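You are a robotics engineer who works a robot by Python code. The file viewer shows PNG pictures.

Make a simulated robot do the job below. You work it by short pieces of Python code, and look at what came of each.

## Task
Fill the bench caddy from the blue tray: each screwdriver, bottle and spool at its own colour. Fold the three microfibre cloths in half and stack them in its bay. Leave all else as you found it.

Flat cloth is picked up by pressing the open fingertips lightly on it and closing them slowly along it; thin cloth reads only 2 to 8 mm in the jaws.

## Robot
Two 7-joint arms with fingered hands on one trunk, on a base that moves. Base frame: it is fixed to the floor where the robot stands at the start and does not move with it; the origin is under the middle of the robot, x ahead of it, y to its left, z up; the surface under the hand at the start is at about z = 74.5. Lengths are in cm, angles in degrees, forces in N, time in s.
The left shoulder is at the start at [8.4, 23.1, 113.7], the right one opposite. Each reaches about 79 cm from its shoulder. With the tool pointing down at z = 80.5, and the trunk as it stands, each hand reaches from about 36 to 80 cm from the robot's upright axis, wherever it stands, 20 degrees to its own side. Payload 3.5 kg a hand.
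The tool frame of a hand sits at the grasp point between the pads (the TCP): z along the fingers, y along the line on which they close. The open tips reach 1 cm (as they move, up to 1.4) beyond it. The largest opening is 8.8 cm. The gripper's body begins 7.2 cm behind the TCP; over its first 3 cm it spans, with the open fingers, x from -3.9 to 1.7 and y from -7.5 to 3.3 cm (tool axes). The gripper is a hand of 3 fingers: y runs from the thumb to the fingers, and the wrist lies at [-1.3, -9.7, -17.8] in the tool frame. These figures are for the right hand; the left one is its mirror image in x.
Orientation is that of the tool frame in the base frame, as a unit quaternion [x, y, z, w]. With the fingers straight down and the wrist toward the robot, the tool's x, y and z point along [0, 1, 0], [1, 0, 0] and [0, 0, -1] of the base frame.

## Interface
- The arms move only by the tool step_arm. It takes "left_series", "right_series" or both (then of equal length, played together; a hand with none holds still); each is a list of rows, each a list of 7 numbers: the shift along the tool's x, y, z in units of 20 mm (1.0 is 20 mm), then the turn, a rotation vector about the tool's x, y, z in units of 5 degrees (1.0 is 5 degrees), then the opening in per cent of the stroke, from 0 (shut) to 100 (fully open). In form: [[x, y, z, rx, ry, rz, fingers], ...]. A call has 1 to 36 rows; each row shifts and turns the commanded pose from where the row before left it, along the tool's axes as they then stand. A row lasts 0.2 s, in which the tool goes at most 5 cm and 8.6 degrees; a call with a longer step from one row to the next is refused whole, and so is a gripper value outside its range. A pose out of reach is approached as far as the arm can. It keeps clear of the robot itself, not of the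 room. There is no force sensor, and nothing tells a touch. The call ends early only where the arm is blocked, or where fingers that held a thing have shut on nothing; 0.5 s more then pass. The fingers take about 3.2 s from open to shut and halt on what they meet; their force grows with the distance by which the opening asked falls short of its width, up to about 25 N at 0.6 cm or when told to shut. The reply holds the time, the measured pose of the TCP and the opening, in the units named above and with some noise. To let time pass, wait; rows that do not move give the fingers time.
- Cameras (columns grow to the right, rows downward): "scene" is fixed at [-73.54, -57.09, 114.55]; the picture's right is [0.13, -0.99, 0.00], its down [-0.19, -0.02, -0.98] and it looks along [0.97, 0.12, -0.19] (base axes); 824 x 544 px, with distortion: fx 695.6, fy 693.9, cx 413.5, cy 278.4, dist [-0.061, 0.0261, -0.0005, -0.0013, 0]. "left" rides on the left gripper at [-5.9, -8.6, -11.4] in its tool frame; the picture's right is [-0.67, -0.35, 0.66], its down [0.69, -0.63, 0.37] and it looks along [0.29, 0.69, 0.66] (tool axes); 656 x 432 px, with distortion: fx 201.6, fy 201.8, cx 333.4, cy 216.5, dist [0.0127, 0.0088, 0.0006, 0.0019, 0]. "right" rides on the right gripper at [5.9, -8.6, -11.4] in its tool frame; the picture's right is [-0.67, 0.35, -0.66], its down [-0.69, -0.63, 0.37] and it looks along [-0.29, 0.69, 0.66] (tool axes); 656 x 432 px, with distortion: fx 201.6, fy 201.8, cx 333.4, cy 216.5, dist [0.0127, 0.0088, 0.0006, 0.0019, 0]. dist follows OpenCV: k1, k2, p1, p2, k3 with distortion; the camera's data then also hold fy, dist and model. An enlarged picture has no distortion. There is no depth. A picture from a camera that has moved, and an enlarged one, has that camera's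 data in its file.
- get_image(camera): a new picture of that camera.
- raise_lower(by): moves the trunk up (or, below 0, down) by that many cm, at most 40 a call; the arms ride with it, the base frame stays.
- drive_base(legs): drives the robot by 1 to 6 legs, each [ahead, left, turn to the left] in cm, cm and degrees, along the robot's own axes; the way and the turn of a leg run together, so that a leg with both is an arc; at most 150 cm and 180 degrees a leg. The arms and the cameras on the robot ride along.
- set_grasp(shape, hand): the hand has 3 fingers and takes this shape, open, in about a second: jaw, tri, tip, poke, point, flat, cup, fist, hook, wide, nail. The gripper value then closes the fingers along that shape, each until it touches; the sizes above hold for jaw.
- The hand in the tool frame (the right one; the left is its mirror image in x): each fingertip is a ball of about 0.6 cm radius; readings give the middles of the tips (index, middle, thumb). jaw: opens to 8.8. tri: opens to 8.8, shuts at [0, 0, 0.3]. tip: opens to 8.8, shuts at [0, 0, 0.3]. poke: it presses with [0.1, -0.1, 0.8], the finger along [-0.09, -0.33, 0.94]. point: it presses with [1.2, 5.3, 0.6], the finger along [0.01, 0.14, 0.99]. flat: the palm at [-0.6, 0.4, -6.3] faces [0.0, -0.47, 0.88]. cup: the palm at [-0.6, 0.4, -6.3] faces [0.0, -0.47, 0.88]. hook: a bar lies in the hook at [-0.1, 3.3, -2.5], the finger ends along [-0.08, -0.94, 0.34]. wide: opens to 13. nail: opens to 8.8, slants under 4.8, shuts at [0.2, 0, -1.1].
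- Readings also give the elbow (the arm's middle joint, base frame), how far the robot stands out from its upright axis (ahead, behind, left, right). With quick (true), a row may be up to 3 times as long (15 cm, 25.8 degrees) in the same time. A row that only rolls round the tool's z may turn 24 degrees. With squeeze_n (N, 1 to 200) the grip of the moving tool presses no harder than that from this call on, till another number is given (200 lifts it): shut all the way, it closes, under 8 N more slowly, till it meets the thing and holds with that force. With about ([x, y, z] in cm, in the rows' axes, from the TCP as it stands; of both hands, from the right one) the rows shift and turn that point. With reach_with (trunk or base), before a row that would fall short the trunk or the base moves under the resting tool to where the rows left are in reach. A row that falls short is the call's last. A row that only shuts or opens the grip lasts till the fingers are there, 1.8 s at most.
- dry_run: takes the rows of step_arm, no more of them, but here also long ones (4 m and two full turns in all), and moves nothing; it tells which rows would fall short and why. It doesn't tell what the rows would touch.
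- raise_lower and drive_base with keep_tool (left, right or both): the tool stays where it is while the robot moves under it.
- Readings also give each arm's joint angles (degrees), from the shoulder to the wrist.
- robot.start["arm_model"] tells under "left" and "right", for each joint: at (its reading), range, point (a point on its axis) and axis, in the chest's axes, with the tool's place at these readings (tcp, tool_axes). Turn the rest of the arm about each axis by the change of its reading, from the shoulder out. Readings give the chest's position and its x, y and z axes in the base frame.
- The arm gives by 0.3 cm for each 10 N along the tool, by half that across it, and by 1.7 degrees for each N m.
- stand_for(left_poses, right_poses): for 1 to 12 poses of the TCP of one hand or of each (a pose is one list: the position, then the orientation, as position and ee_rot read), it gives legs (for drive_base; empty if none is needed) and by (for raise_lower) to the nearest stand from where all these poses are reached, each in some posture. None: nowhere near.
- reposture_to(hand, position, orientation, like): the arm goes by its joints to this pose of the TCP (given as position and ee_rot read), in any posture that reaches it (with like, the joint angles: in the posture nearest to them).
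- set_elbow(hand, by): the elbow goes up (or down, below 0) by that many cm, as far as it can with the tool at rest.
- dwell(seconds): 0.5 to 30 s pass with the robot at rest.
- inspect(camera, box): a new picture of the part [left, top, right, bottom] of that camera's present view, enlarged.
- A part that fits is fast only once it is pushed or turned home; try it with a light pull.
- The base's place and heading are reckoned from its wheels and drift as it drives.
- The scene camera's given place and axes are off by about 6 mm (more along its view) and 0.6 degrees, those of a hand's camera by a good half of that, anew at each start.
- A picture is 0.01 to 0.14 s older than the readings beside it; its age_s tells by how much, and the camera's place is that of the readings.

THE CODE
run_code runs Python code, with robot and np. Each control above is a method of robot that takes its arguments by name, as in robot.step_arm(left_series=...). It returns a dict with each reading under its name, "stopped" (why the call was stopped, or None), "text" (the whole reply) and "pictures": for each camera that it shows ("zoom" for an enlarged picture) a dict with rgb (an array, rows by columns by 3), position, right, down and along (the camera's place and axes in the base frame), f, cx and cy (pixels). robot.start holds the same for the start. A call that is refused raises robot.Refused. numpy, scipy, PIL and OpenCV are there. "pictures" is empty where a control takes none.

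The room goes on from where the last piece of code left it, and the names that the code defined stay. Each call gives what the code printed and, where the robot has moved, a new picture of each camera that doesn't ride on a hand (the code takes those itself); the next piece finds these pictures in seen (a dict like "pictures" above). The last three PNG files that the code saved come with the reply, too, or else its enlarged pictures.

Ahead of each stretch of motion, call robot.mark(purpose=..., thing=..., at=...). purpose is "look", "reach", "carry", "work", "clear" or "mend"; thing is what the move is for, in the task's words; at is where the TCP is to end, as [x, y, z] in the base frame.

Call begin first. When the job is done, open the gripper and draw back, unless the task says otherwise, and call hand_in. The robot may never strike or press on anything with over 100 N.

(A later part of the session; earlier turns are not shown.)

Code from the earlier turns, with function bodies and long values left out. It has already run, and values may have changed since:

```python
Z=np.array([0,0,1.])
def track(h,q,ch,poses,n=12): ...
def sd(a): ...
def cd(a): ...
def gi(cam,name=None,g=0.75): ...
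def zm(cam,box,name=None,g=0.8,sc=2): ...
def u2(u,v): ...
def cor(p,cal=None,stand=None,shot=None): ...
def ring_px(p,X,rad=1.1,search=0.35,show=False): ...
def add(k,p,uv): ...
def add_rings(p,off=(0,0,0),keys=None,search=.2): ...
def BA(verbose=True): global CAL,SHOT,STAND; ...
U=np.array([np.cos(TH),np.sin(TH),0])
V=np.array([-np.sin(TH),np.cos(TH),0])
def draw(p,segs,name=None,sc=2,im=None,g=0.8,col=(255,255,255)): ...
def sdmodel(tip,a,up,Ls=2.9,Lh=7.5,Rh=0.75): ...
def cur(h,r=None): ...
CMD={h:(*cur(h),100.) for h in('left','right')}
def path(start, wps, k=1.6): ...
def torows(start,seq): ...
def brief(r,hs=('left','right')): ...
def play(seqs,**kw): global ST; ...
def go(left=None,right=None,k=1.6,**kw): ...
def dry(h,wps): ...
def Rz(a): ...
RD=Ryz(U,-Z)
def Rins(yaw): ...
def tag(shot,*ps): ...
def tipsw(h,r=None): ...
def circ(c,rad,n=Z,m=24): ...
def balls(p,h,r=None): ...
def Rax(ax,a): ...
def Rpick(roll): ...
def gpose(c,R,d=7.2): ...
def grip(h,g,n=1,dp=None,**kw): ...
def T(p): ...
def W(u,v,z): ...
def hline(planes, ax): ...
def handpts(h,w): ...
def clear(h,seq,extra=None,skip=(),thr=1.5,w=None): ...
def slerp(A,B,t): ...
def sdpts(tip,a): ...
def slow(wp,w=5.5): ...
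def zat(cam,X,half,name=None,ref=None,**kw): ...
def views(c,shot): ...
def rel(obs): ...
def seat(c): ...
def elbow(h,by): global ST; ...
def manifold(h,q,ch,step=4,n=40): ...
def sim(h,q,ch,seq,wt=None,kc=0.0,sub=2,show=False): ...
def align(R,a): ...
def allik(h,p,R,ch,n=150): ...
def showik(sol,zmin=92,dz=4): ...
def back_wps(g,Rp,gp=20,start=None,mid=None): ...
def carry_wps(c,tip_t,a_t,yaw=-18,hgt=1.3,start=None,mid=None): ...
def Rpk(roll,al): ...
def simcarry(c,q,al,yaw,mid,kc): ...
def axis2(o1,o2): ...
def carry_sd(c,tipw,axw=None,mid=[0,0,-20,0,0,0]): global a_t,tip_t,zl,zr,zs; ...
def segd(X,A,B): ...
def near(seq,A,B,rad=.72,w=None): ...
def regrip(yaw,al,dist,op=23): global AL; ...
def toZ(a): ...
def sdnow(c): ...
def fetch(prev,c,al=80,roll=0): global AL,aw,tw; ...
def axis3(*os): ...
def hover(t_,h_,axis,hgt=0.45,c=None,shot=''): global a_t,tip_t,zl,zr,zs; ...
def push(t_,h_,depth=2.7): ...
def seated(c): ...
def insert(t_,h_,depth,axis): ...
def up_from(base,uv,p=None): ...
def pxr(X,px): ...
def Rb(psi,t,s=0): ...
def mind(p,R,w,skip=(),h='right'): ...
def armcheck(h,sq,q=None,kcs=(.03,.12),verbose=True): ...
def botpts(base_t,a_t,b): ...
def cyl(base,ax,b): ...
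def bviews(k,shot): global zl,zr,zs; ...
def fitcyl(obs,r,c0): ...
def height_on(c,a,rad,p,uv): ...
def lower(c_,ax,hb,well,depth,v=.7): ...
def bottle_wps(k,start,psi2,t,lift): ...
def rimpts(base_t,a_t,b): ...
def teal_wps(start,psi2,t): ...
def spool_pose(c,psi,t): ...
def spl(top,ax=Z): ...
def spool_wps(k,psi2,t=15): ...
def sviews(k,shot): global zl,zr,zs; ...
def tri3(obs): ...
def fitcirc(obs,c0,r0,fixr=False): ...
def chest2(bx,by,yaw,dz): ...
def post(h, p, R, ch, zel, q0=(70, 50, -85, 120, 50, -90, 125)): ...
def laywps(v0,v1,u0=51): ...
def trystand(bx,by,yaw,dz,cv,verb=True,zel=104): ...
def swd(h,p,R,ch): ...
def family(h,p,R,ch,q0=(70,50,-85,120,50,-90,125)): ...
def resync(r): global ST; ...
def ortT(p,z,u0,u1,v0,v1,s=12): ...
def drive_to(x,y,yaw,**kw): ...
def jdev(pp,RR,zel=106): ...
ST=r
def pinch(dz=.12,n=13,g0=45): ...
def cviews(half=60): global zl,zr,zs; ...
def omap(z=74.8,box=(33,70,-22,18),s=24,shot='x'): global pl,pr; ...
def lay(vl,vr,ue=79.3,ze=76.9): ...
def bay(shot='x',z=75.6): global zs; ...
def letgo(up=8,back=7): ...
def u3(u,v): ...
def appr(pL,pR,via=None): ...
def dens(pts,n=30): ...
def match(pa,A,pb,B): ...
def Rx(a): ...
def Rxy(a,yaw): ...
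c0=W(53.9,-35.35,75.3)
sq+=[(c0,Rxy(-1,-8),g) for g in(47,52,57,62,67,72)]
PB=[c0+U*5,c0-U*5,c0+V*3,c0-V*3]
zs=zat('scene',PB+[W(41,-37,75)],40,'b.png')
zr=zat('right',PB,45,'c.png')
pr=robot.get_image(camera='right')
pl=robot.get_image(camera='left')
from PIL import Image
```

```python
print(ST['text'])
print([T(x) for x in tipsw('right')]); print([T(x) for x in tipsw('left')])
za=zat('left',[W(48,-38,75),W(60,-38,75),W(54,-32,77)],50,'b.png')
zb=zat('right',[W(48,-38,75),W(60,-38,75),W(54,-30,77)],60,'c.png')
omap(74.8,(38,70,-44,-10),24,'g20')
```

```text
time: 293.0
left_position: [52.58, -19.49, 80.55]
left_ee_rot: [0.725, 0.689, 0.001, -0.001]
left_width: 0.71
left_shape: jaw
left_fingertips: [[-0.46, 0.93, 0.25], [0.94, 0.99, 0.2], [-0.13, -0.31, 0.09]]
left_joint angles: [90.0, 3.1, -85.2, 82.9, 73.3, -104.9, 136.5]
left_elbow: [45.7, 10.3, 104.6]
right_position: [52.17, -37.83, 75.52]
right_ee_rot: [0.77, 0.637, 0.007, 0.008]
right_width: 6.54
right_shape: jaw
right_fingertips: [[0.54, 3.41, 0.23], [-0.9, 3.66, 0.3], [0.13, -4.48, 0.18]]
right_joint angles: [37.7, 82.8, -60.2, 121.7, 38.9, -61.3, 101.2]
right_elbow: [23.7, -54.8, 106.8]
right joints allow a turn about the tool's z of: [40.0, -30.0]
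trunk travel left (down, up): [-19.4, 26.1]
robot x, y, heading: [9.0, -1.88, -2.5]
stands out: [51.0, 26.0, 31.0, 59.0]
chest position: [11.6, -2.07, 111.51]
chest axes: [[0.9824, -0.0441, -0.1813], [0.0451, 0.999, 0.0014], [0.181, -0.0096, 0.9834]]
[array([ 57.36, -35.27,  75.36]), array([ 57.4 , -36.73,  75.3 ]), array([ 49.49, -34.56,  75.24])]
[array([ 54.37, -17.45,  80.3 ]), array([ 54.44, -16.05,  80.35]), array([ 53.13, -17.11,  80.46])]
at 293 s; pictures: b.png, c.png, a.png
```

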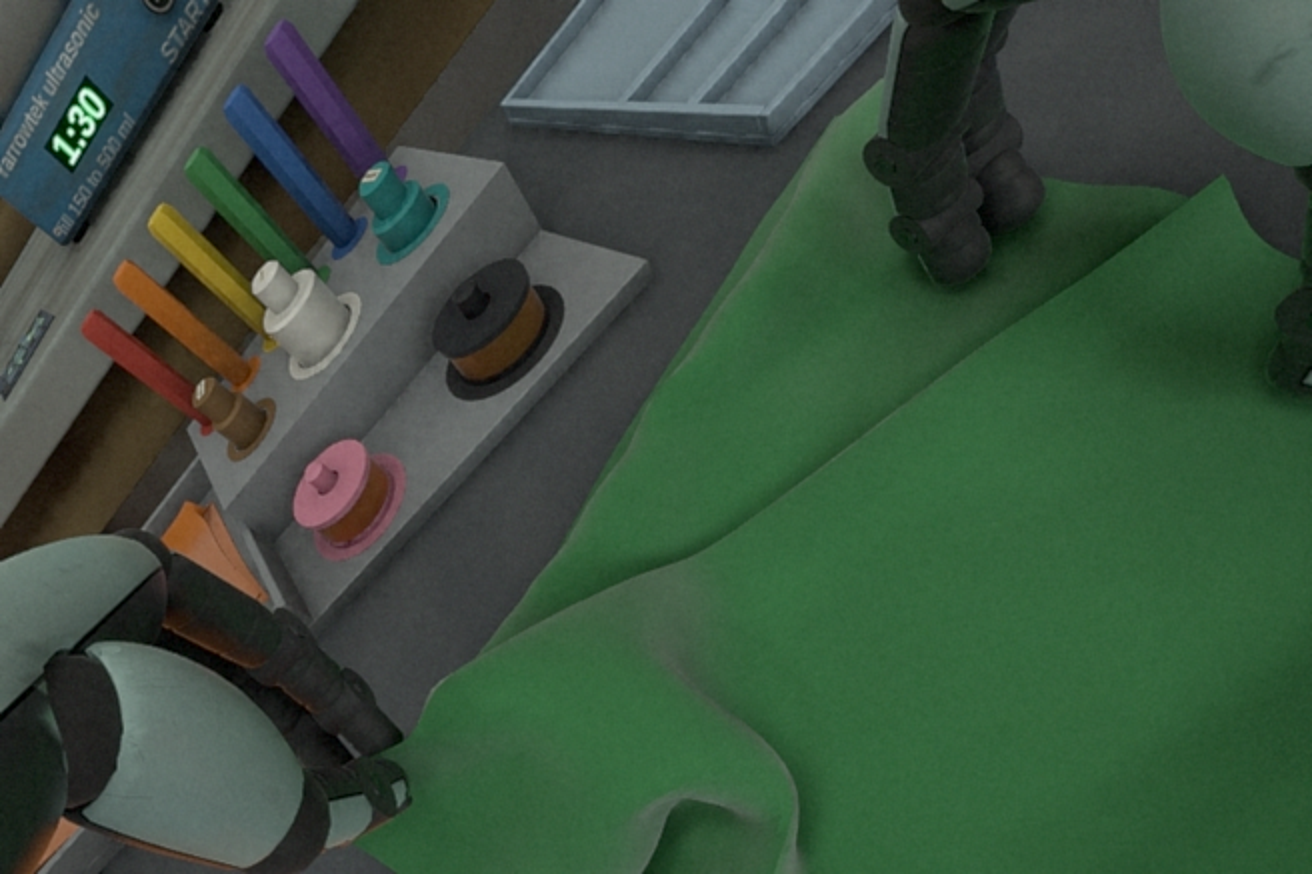

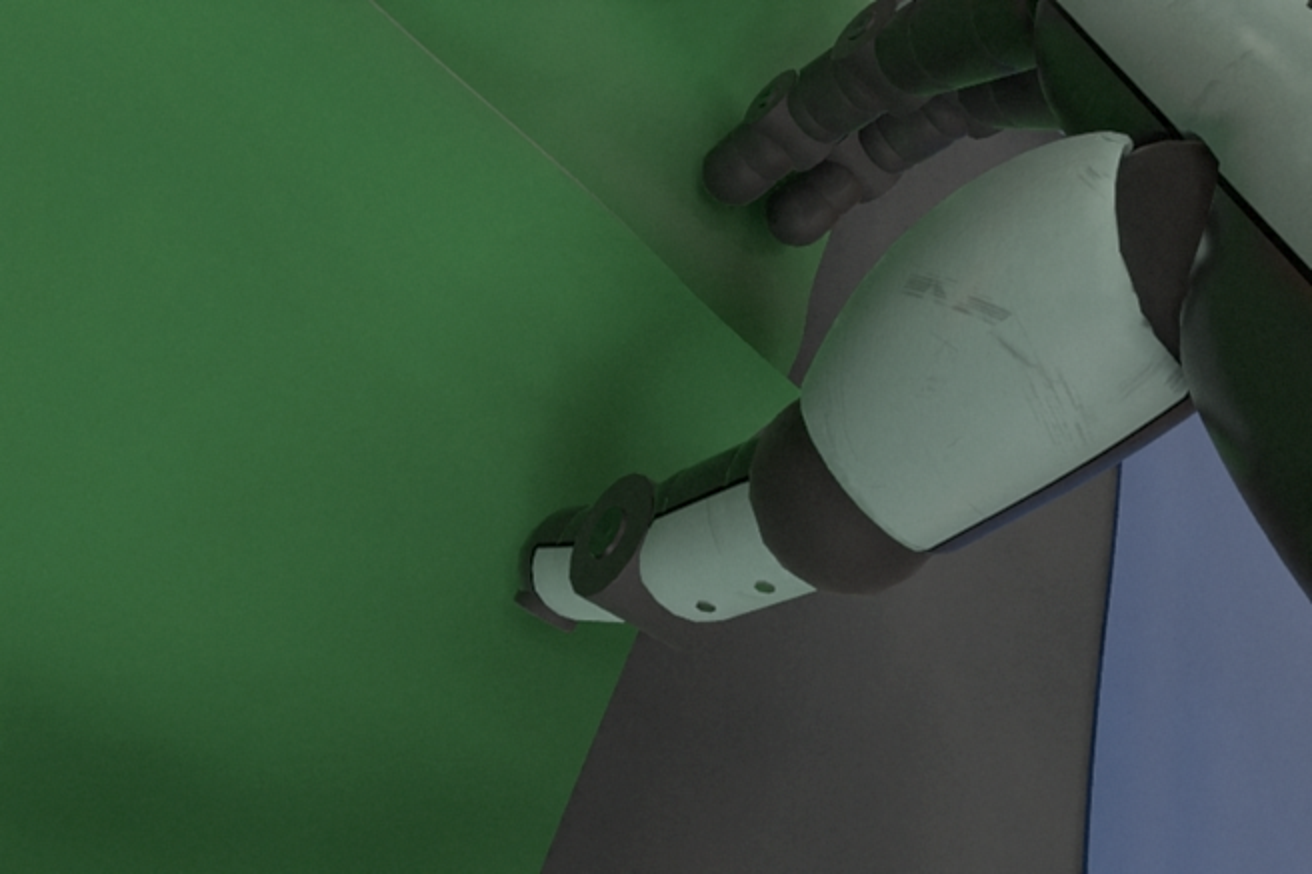

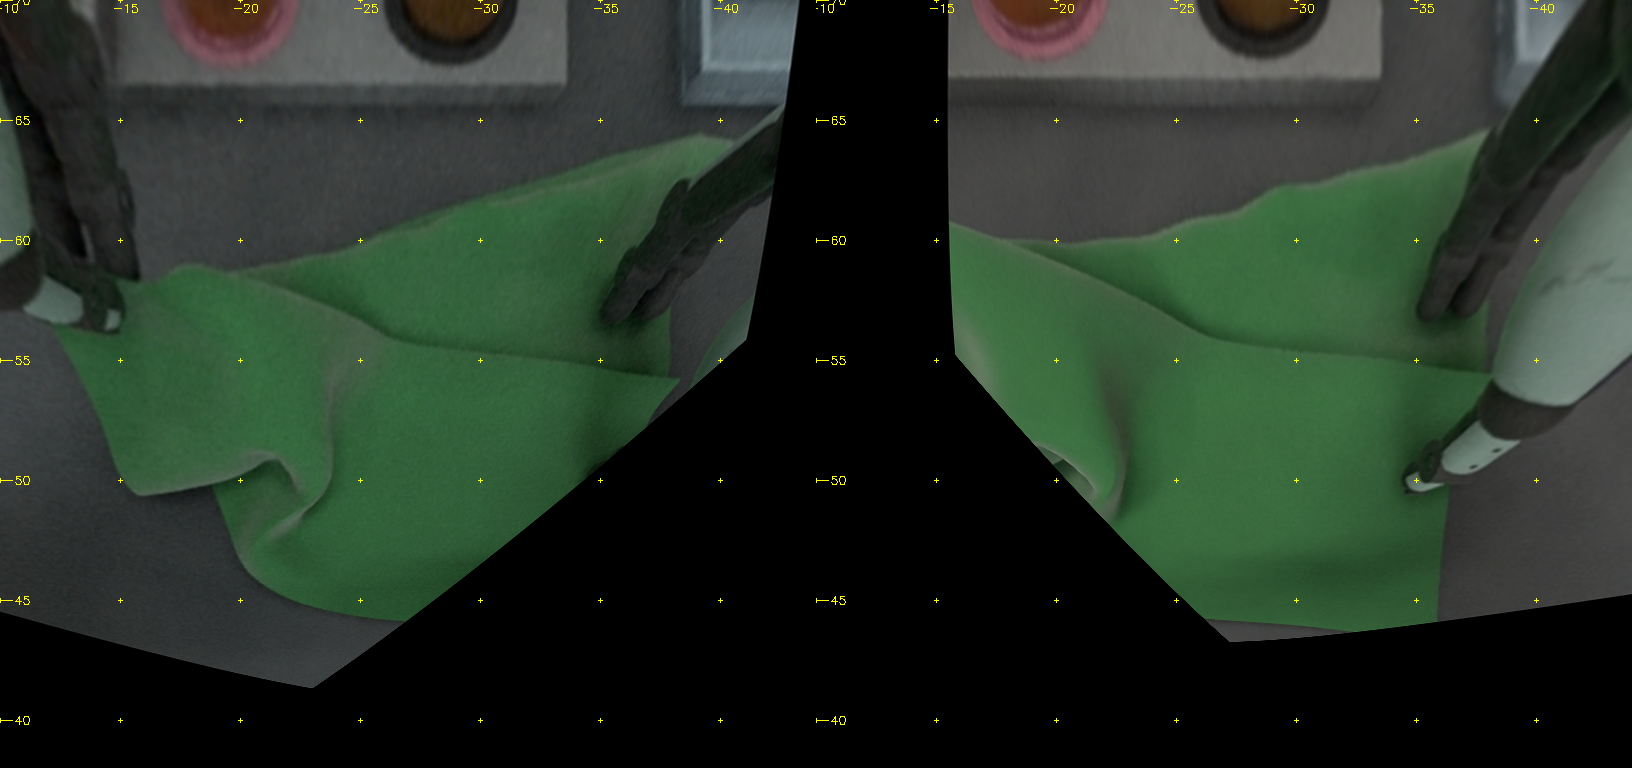

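```python
R1=Rxy(-2,-8); c1=W(54.25,-35.2,75.28)
robot.mark(purpose='mend',thing='green microfibre cloth',at=list(c1))
p0,R0,_=CMD['right']
sq=[(p0+Z*.45,R0,72),(p0+Z*.75,R0,68),(p0*.7+c1*.3+Z*.8,R0,62),(p0*.3+c1*.7+Z*.8,R1,56),(c1+Z*.7,R1,52),(c1+Z*.35,R1,52),(c1+Z*.1,R1,52),(c1,R1,52)]
sq+=[(c1,R1,g) for g in (47,42,37,32)]
r=play({'right':sq},squeeze_n=10)
print([T(x) for x in tipsw('right')], r['right_fingertips'])
za=zat('left',[W(50,-38,75),W(59,-38,75),W(54,-33,77)],40,'b.png')
zb=zat('right',[W(50,-38,75),W(59,-38,75),W(54,-32,77)],50,'c.png')
omap(74.8,(38,70,-44,-10),24,'g21')
```

```text
t=297.1 stopped=None
 right p=[ 52.6  -37.67  75.6 ] err=[0.07 0.05 0.32] rot=[ 0.06  0.37 -0.  ] w=2.81 q=[ 38.  82. -60. 121.  39. -62. 101.] elbow=[23.9, -54.7, 106.5] 
 chest [11.63, -2.05, 111.51]
[array([ 56.19, -34.97,  75.39]), array([ 56.08, -36.31,  75.28]), array([ 52.46, -34.87,  75.3 ])] [[0.43, 1.82, 0.26], [-0.91, 1.89, 0.37], [0.01, -1.89, 0.25]]
at 297 s; pictures: scene, b.png, c.png, a.png
```

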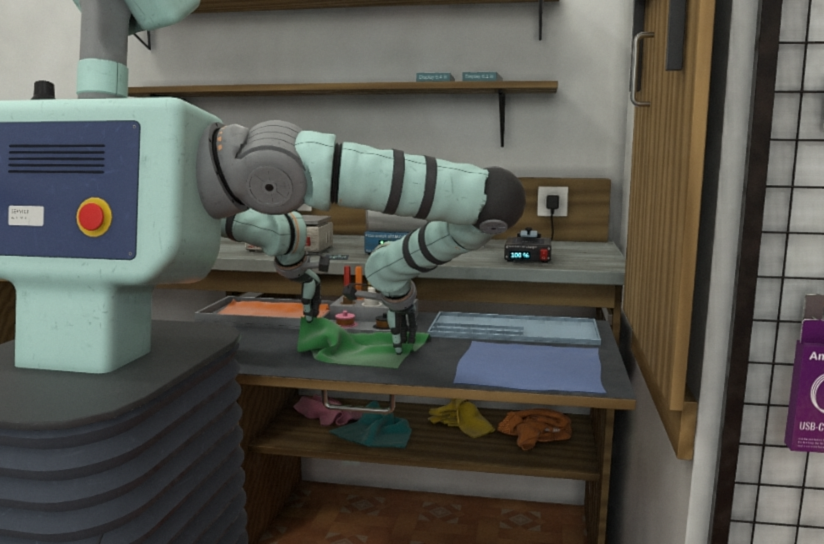

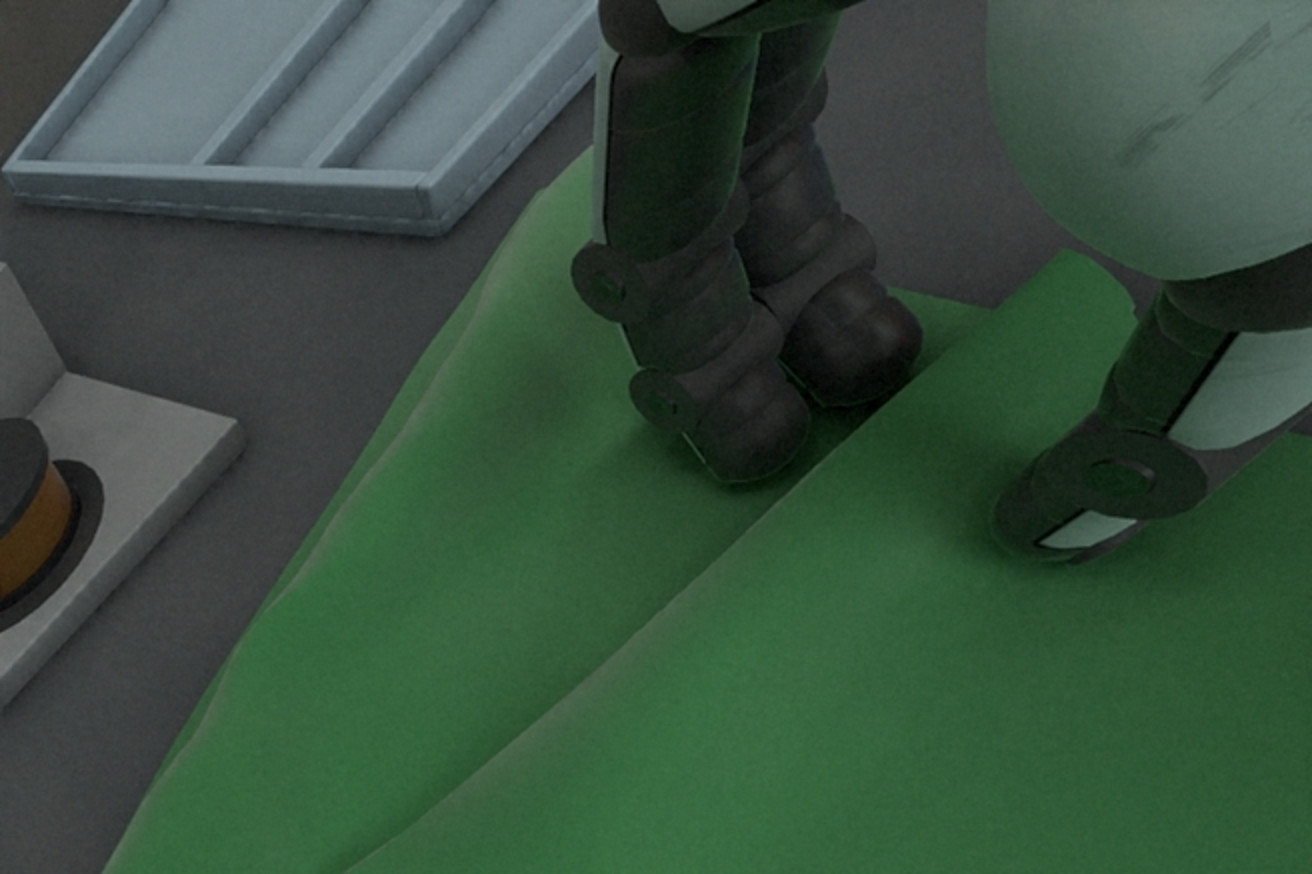

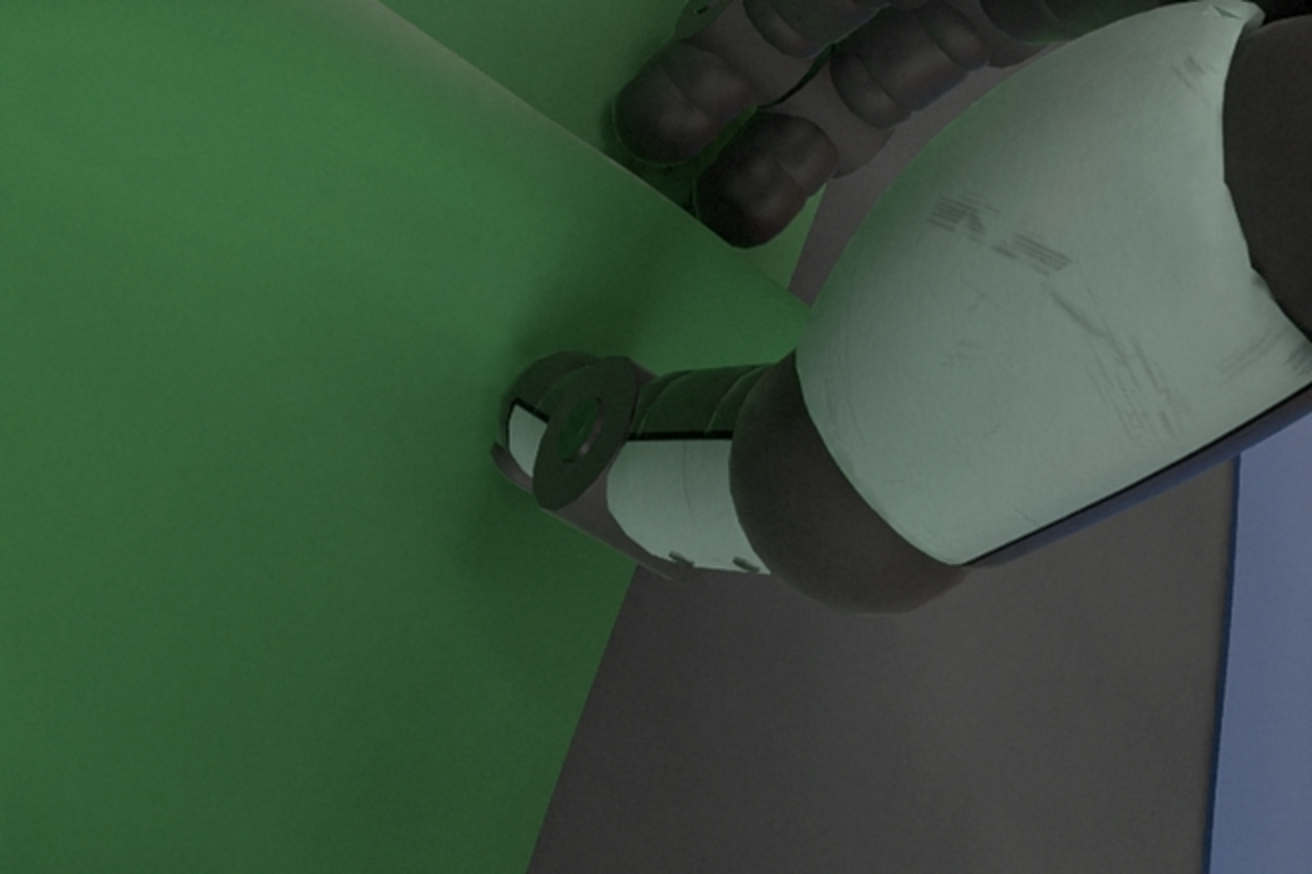

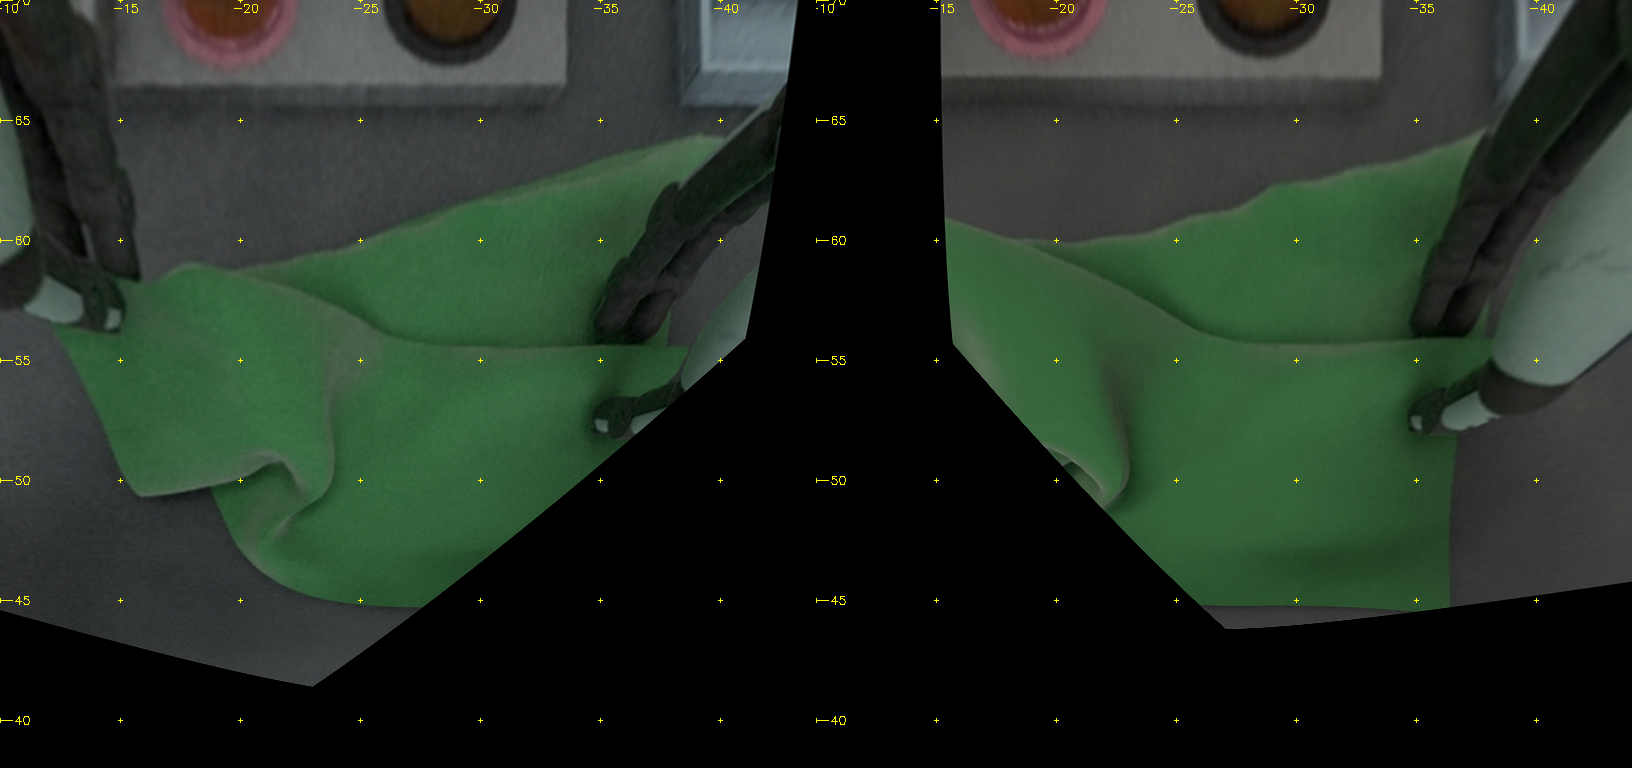

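```python
r=play({'right':[(c1,R1,g) for g in (27,22,17)]},squeeze_n=10)
print([T(x) for x in tipsw('right')], r['right_fingertips'])
za=zat('left',[W(50,-38,75),W(59,-38,75),W(54,-33,77)],40,'b.png')
zb=zat('right',[W(50,-38,75),W(59,-38,75),W(54,-32,77)],50,'c.png')
omap(74.8,(38,70,-44,-10),24,'g22')
```

```text
t=298.6 stopped=None
 right p=[ 52.6  -37.71  75.43] err=[0.07 0.01 0.15] rot=[-0.04  0.13 -0.01] w=1.46 q=[ 38.  82. -60. 121.  38. -62. 102.] elbow=[23.8, -54.7, 106.4] 
 chest [11.68, -2.08, 111.49]
[array([ 55.22, -34.83,  75.36]), array([ 55.23, -36.21,  75.27]), array([ 53.76, -35.05,  75.46])] [[0.48, 0.84, 0.1], [-0.89, 1.04, 0.2], [0.05, -0.57, -0.05]]
at 299 s; pictures: scene, b.png, c.png, a.png
```

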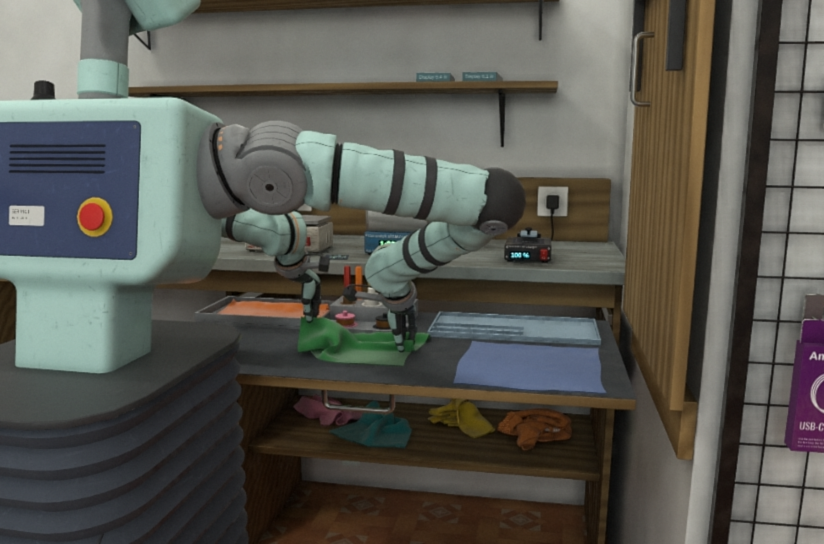

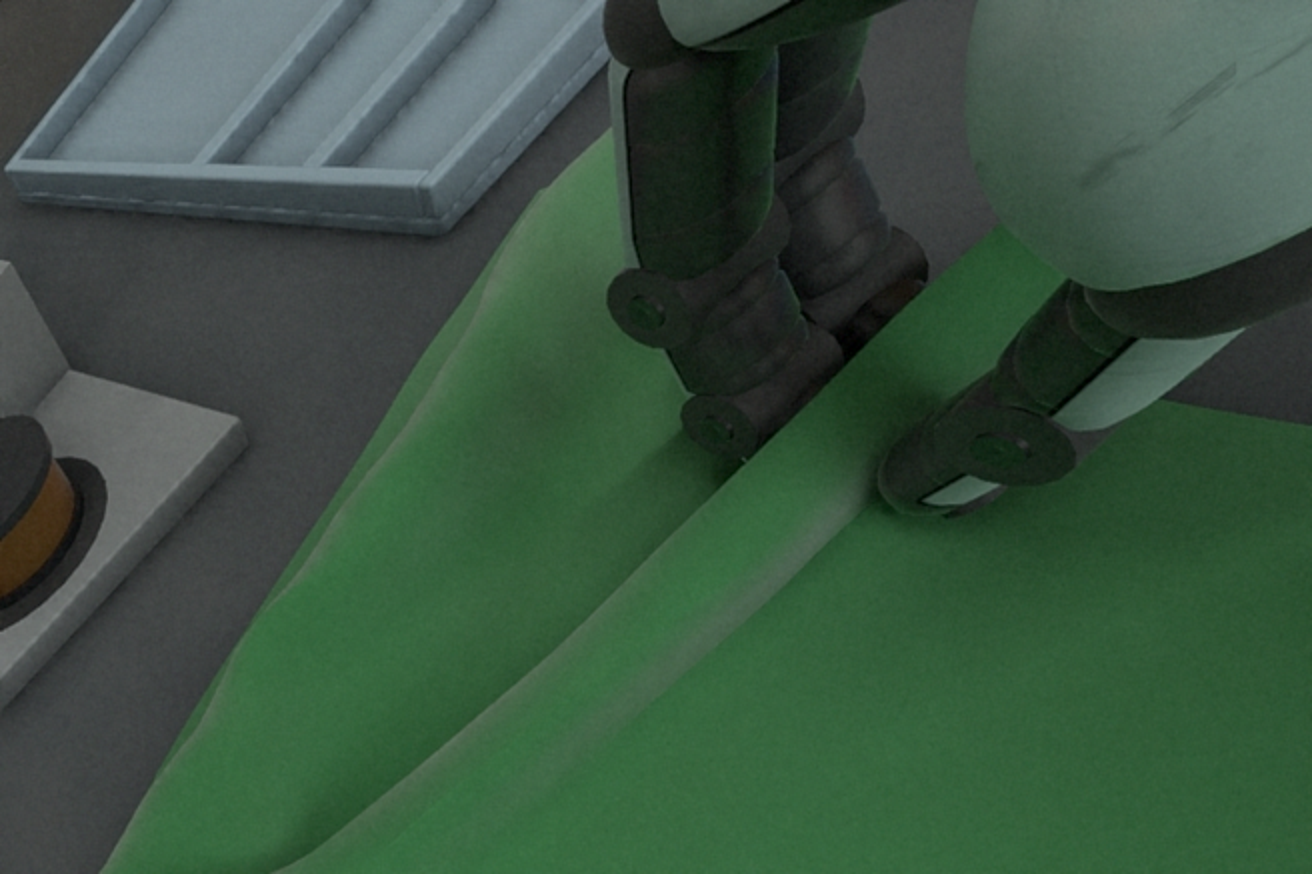

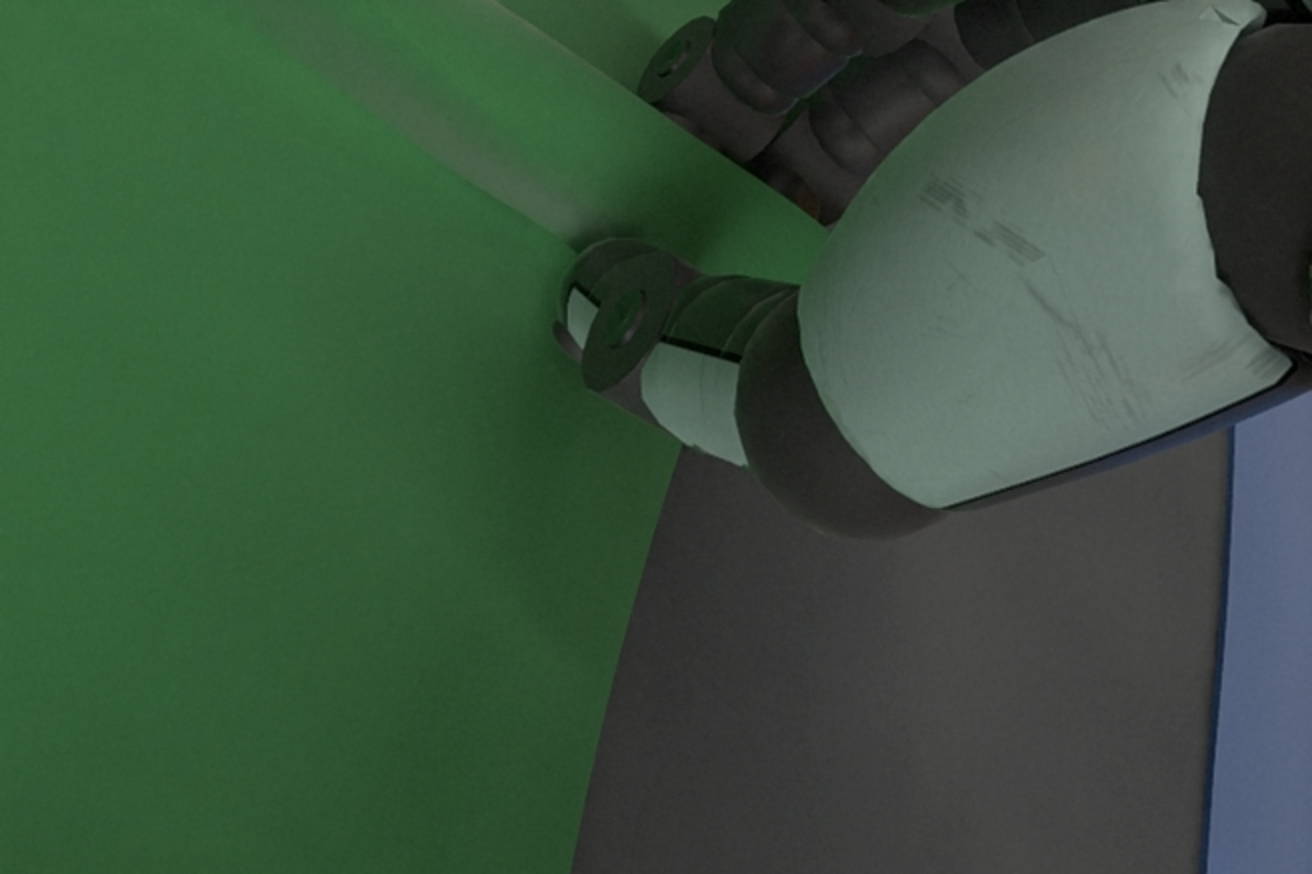

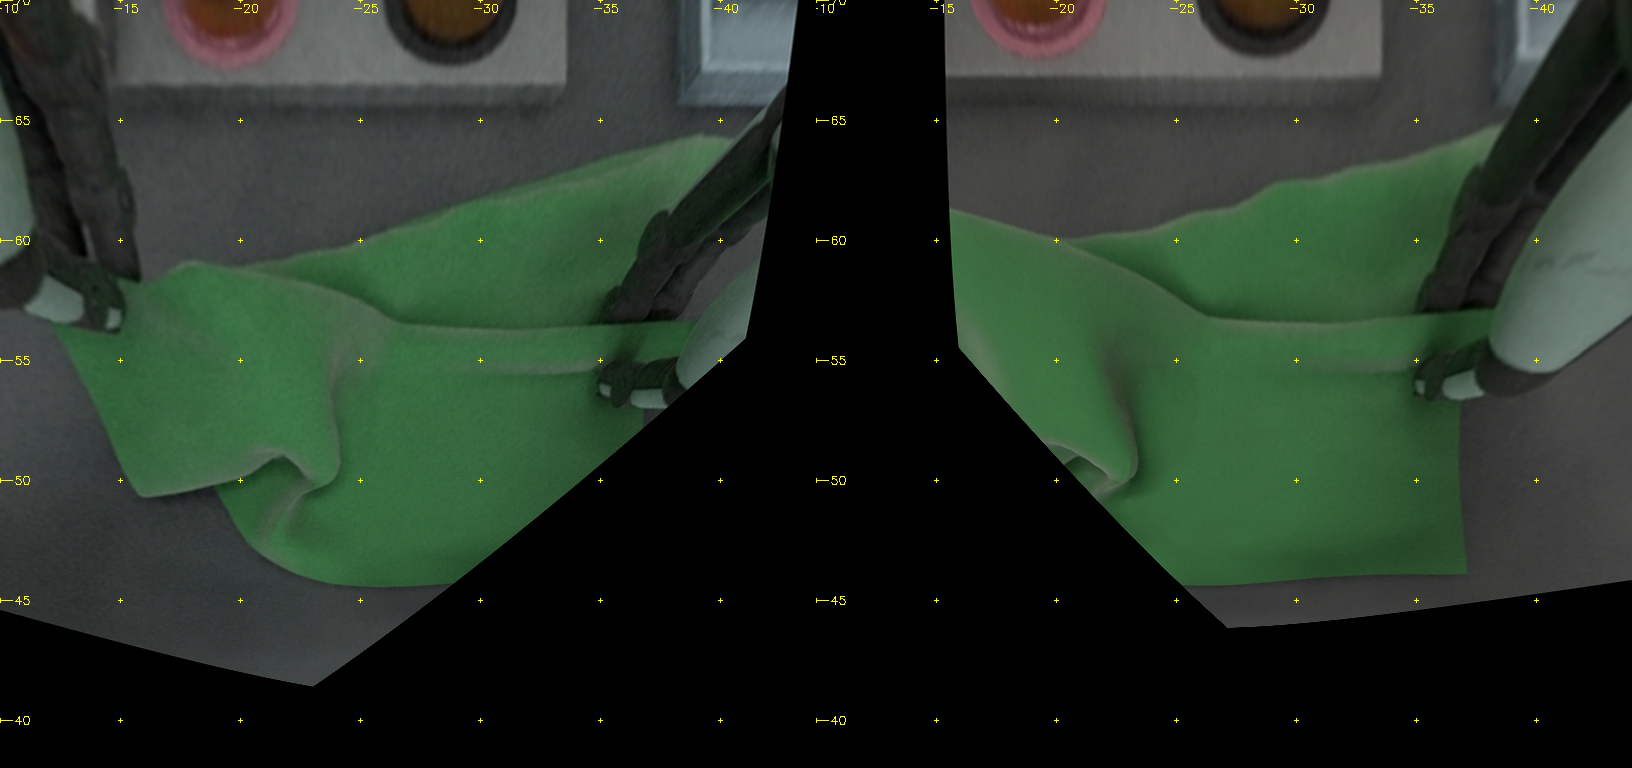

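```python
R2=Rxy(-2.5,-8)
robot.mark(purpose='mend',thing='green microfibre cloth',at=list(W(53.1,-35.05,75.45)))
gs=[22,27,32,37,41,45]
sq=[(W(54.25-1.15*(i+1)/6,-35.2+.15*(i+1)/6,75.28+min(.17,.06*(i+1))),R2,g) for i,g in enumerate(gs)]
r=play({'right':sq},squeeze_n=15)
print([T(x) for x in tipsw('right')], r['right_fingertips'])
za=zat('left',[W(49,-38,75),W(59,-38,75),W(54,-33,77)],40,'b.png')
zb=zat('right',[W(49,-38,75),W(59,-38,75),W(54,-32,77)],50,'c.png')
omap(74.8,(38,70,-44,-10),24,'g23')
```

```text
t=300.3 stopped=None
 right p=[ 51.62 -37.53  75.69] err=[ 0.24 -0.01  0.24] rot=[ 0.15 -0.04  0.16] w=4.28 q=[ 36.  83. -59. 124.  36. -62. 104.] elbow=[23.2, -55.0, 106.8] 
 chest [11.71, -2.08, 111.5]
[array([ 55.96, -34.95,  75.44]), array([ 55.74, -36.3 ,  75.49]), array([ 50.45, -34.68,  75.4 ])] [[0.46, 2.57, 0.36], [-0.91, 2.54, 0.31], [-0.03, -2.92, 0.16]]
at 300 s; pictures: scene, b.png, c.png, a.png
```

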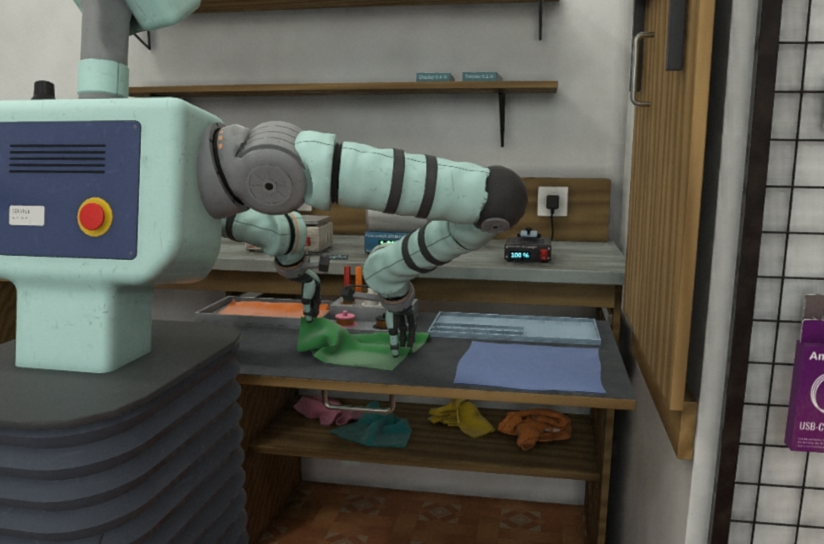

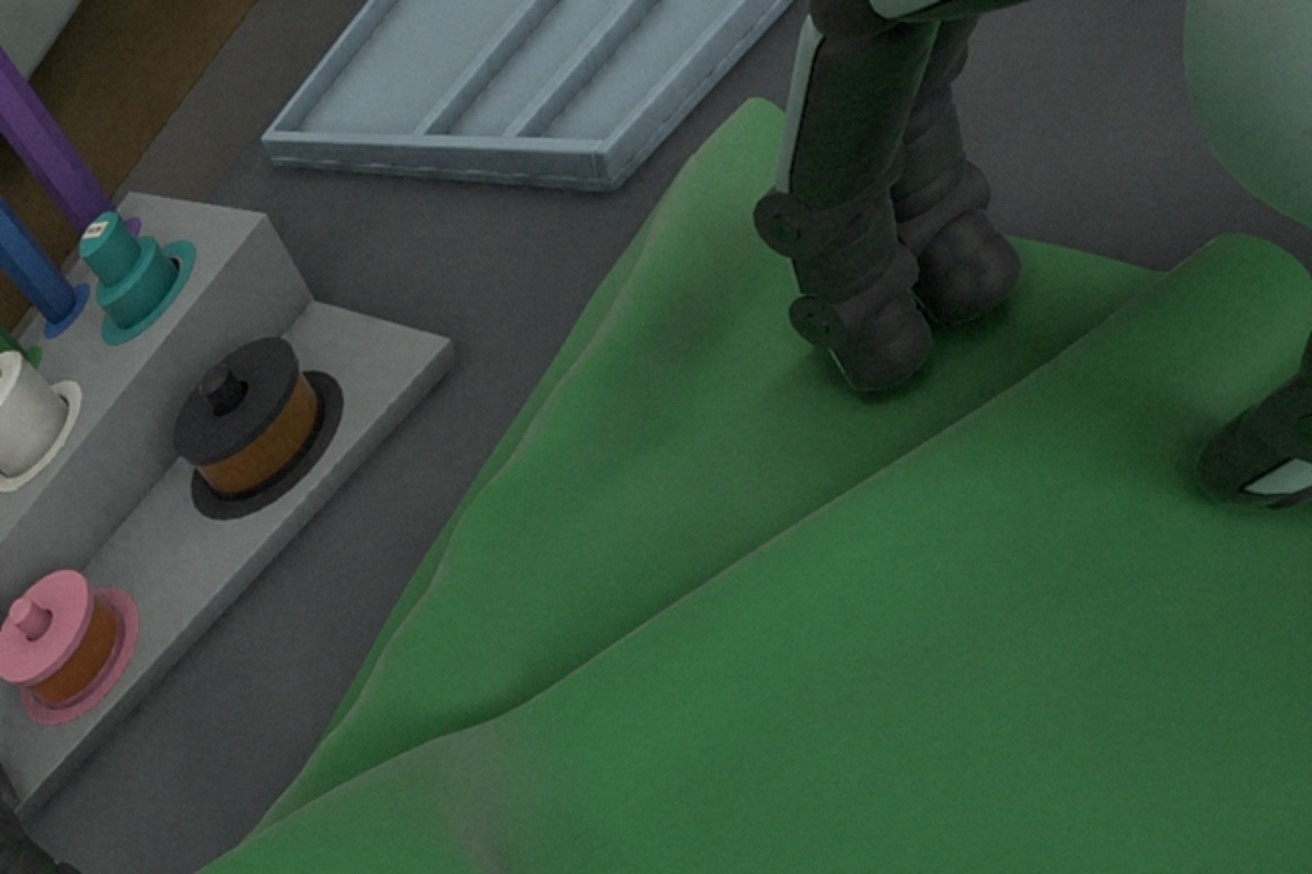

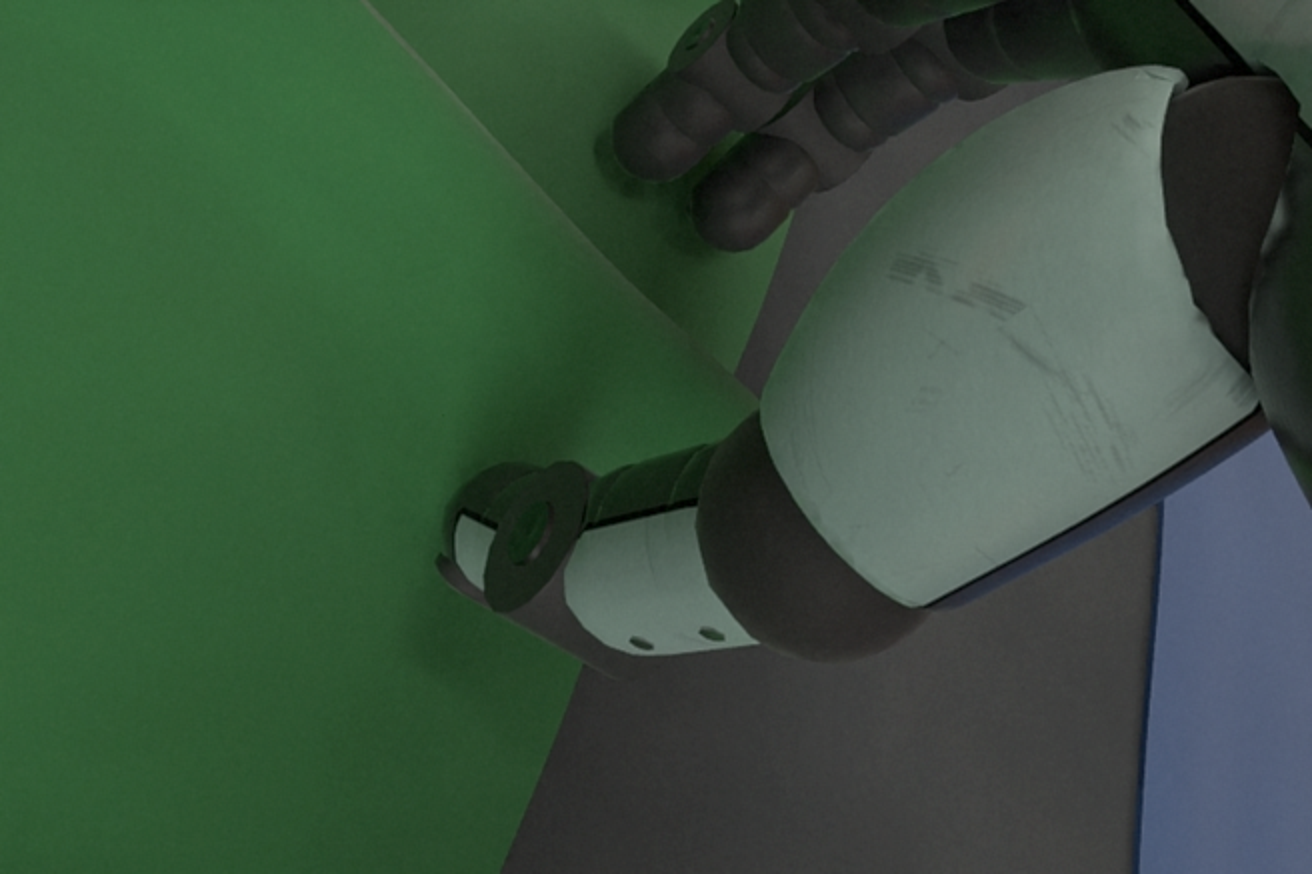

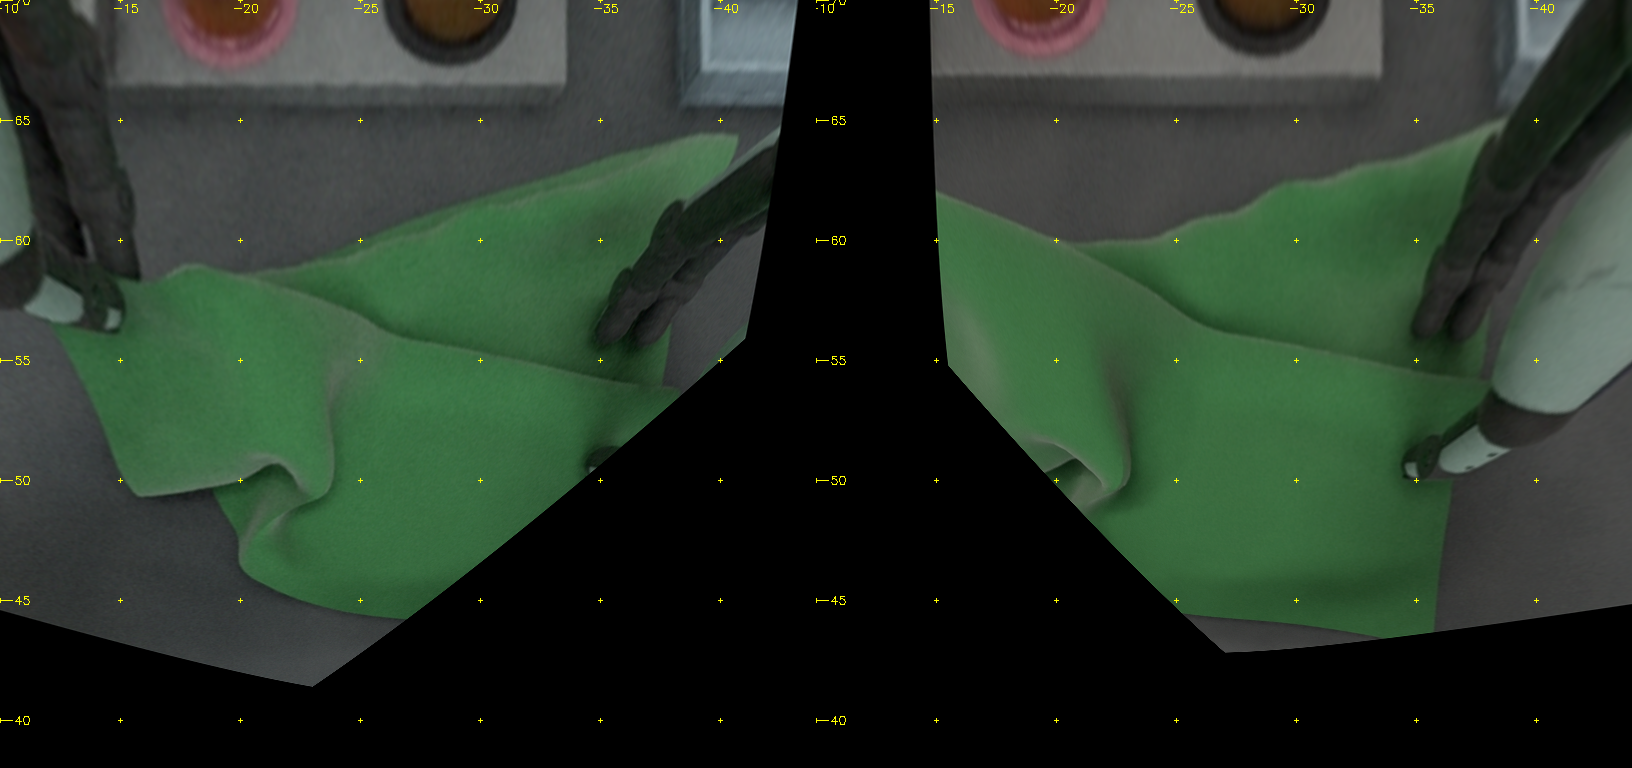

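```python
robot.mark(purpose='mend',thing='green microfibre cloth',at=list(W(51.8,-34.9,75.45)))
gs=[49,53,57,61,65]
sq=[(W(53.1-1.3*(i+1)/5,-35.05+.15*(i+1)/5,75.45),R2,g) for i,g in enumerate(gs)]
r=play({'right':sq},squeeze_n=15)
print([T(x) for x in tipsw('right')], r['right_fingertips'])
za=zat('left',[W(47,-38,75),W(64,-38,75),W(54,-33,77)],40,'b.png')
zb=zat('scene',[W(40,-40,75),W(66,-40,75),W(54,-14,82)],50,'c.png')
omap(74.8,(38,70,-44,-10),24,'g24')
```

```text
t=301.7 stopped=None
 right p=[ 50.28 -37.33  75.67] err=[ 0.19 -0.02  0.22] rot=[0.18 0.29 0.16] w=6.15 q=[ 34.  84. -59. 126.  35. -63. 105.] elbow=[22.6, -55.2, 107.1] 
 chest [11.71, -2.08, 111.5]
[array([ 55.46, -34.86,  75.42]), array([ 55.38, -36.29,  75.51]), array([ 48.03, -34.31,  75.39])] [[0.53, 3.42, 0.38], [-0.9, 3.54, 0.29], [0.06, -4.01, 0.13]]
at 302 s; pictures: scene, b.png, c.png, a.png
```

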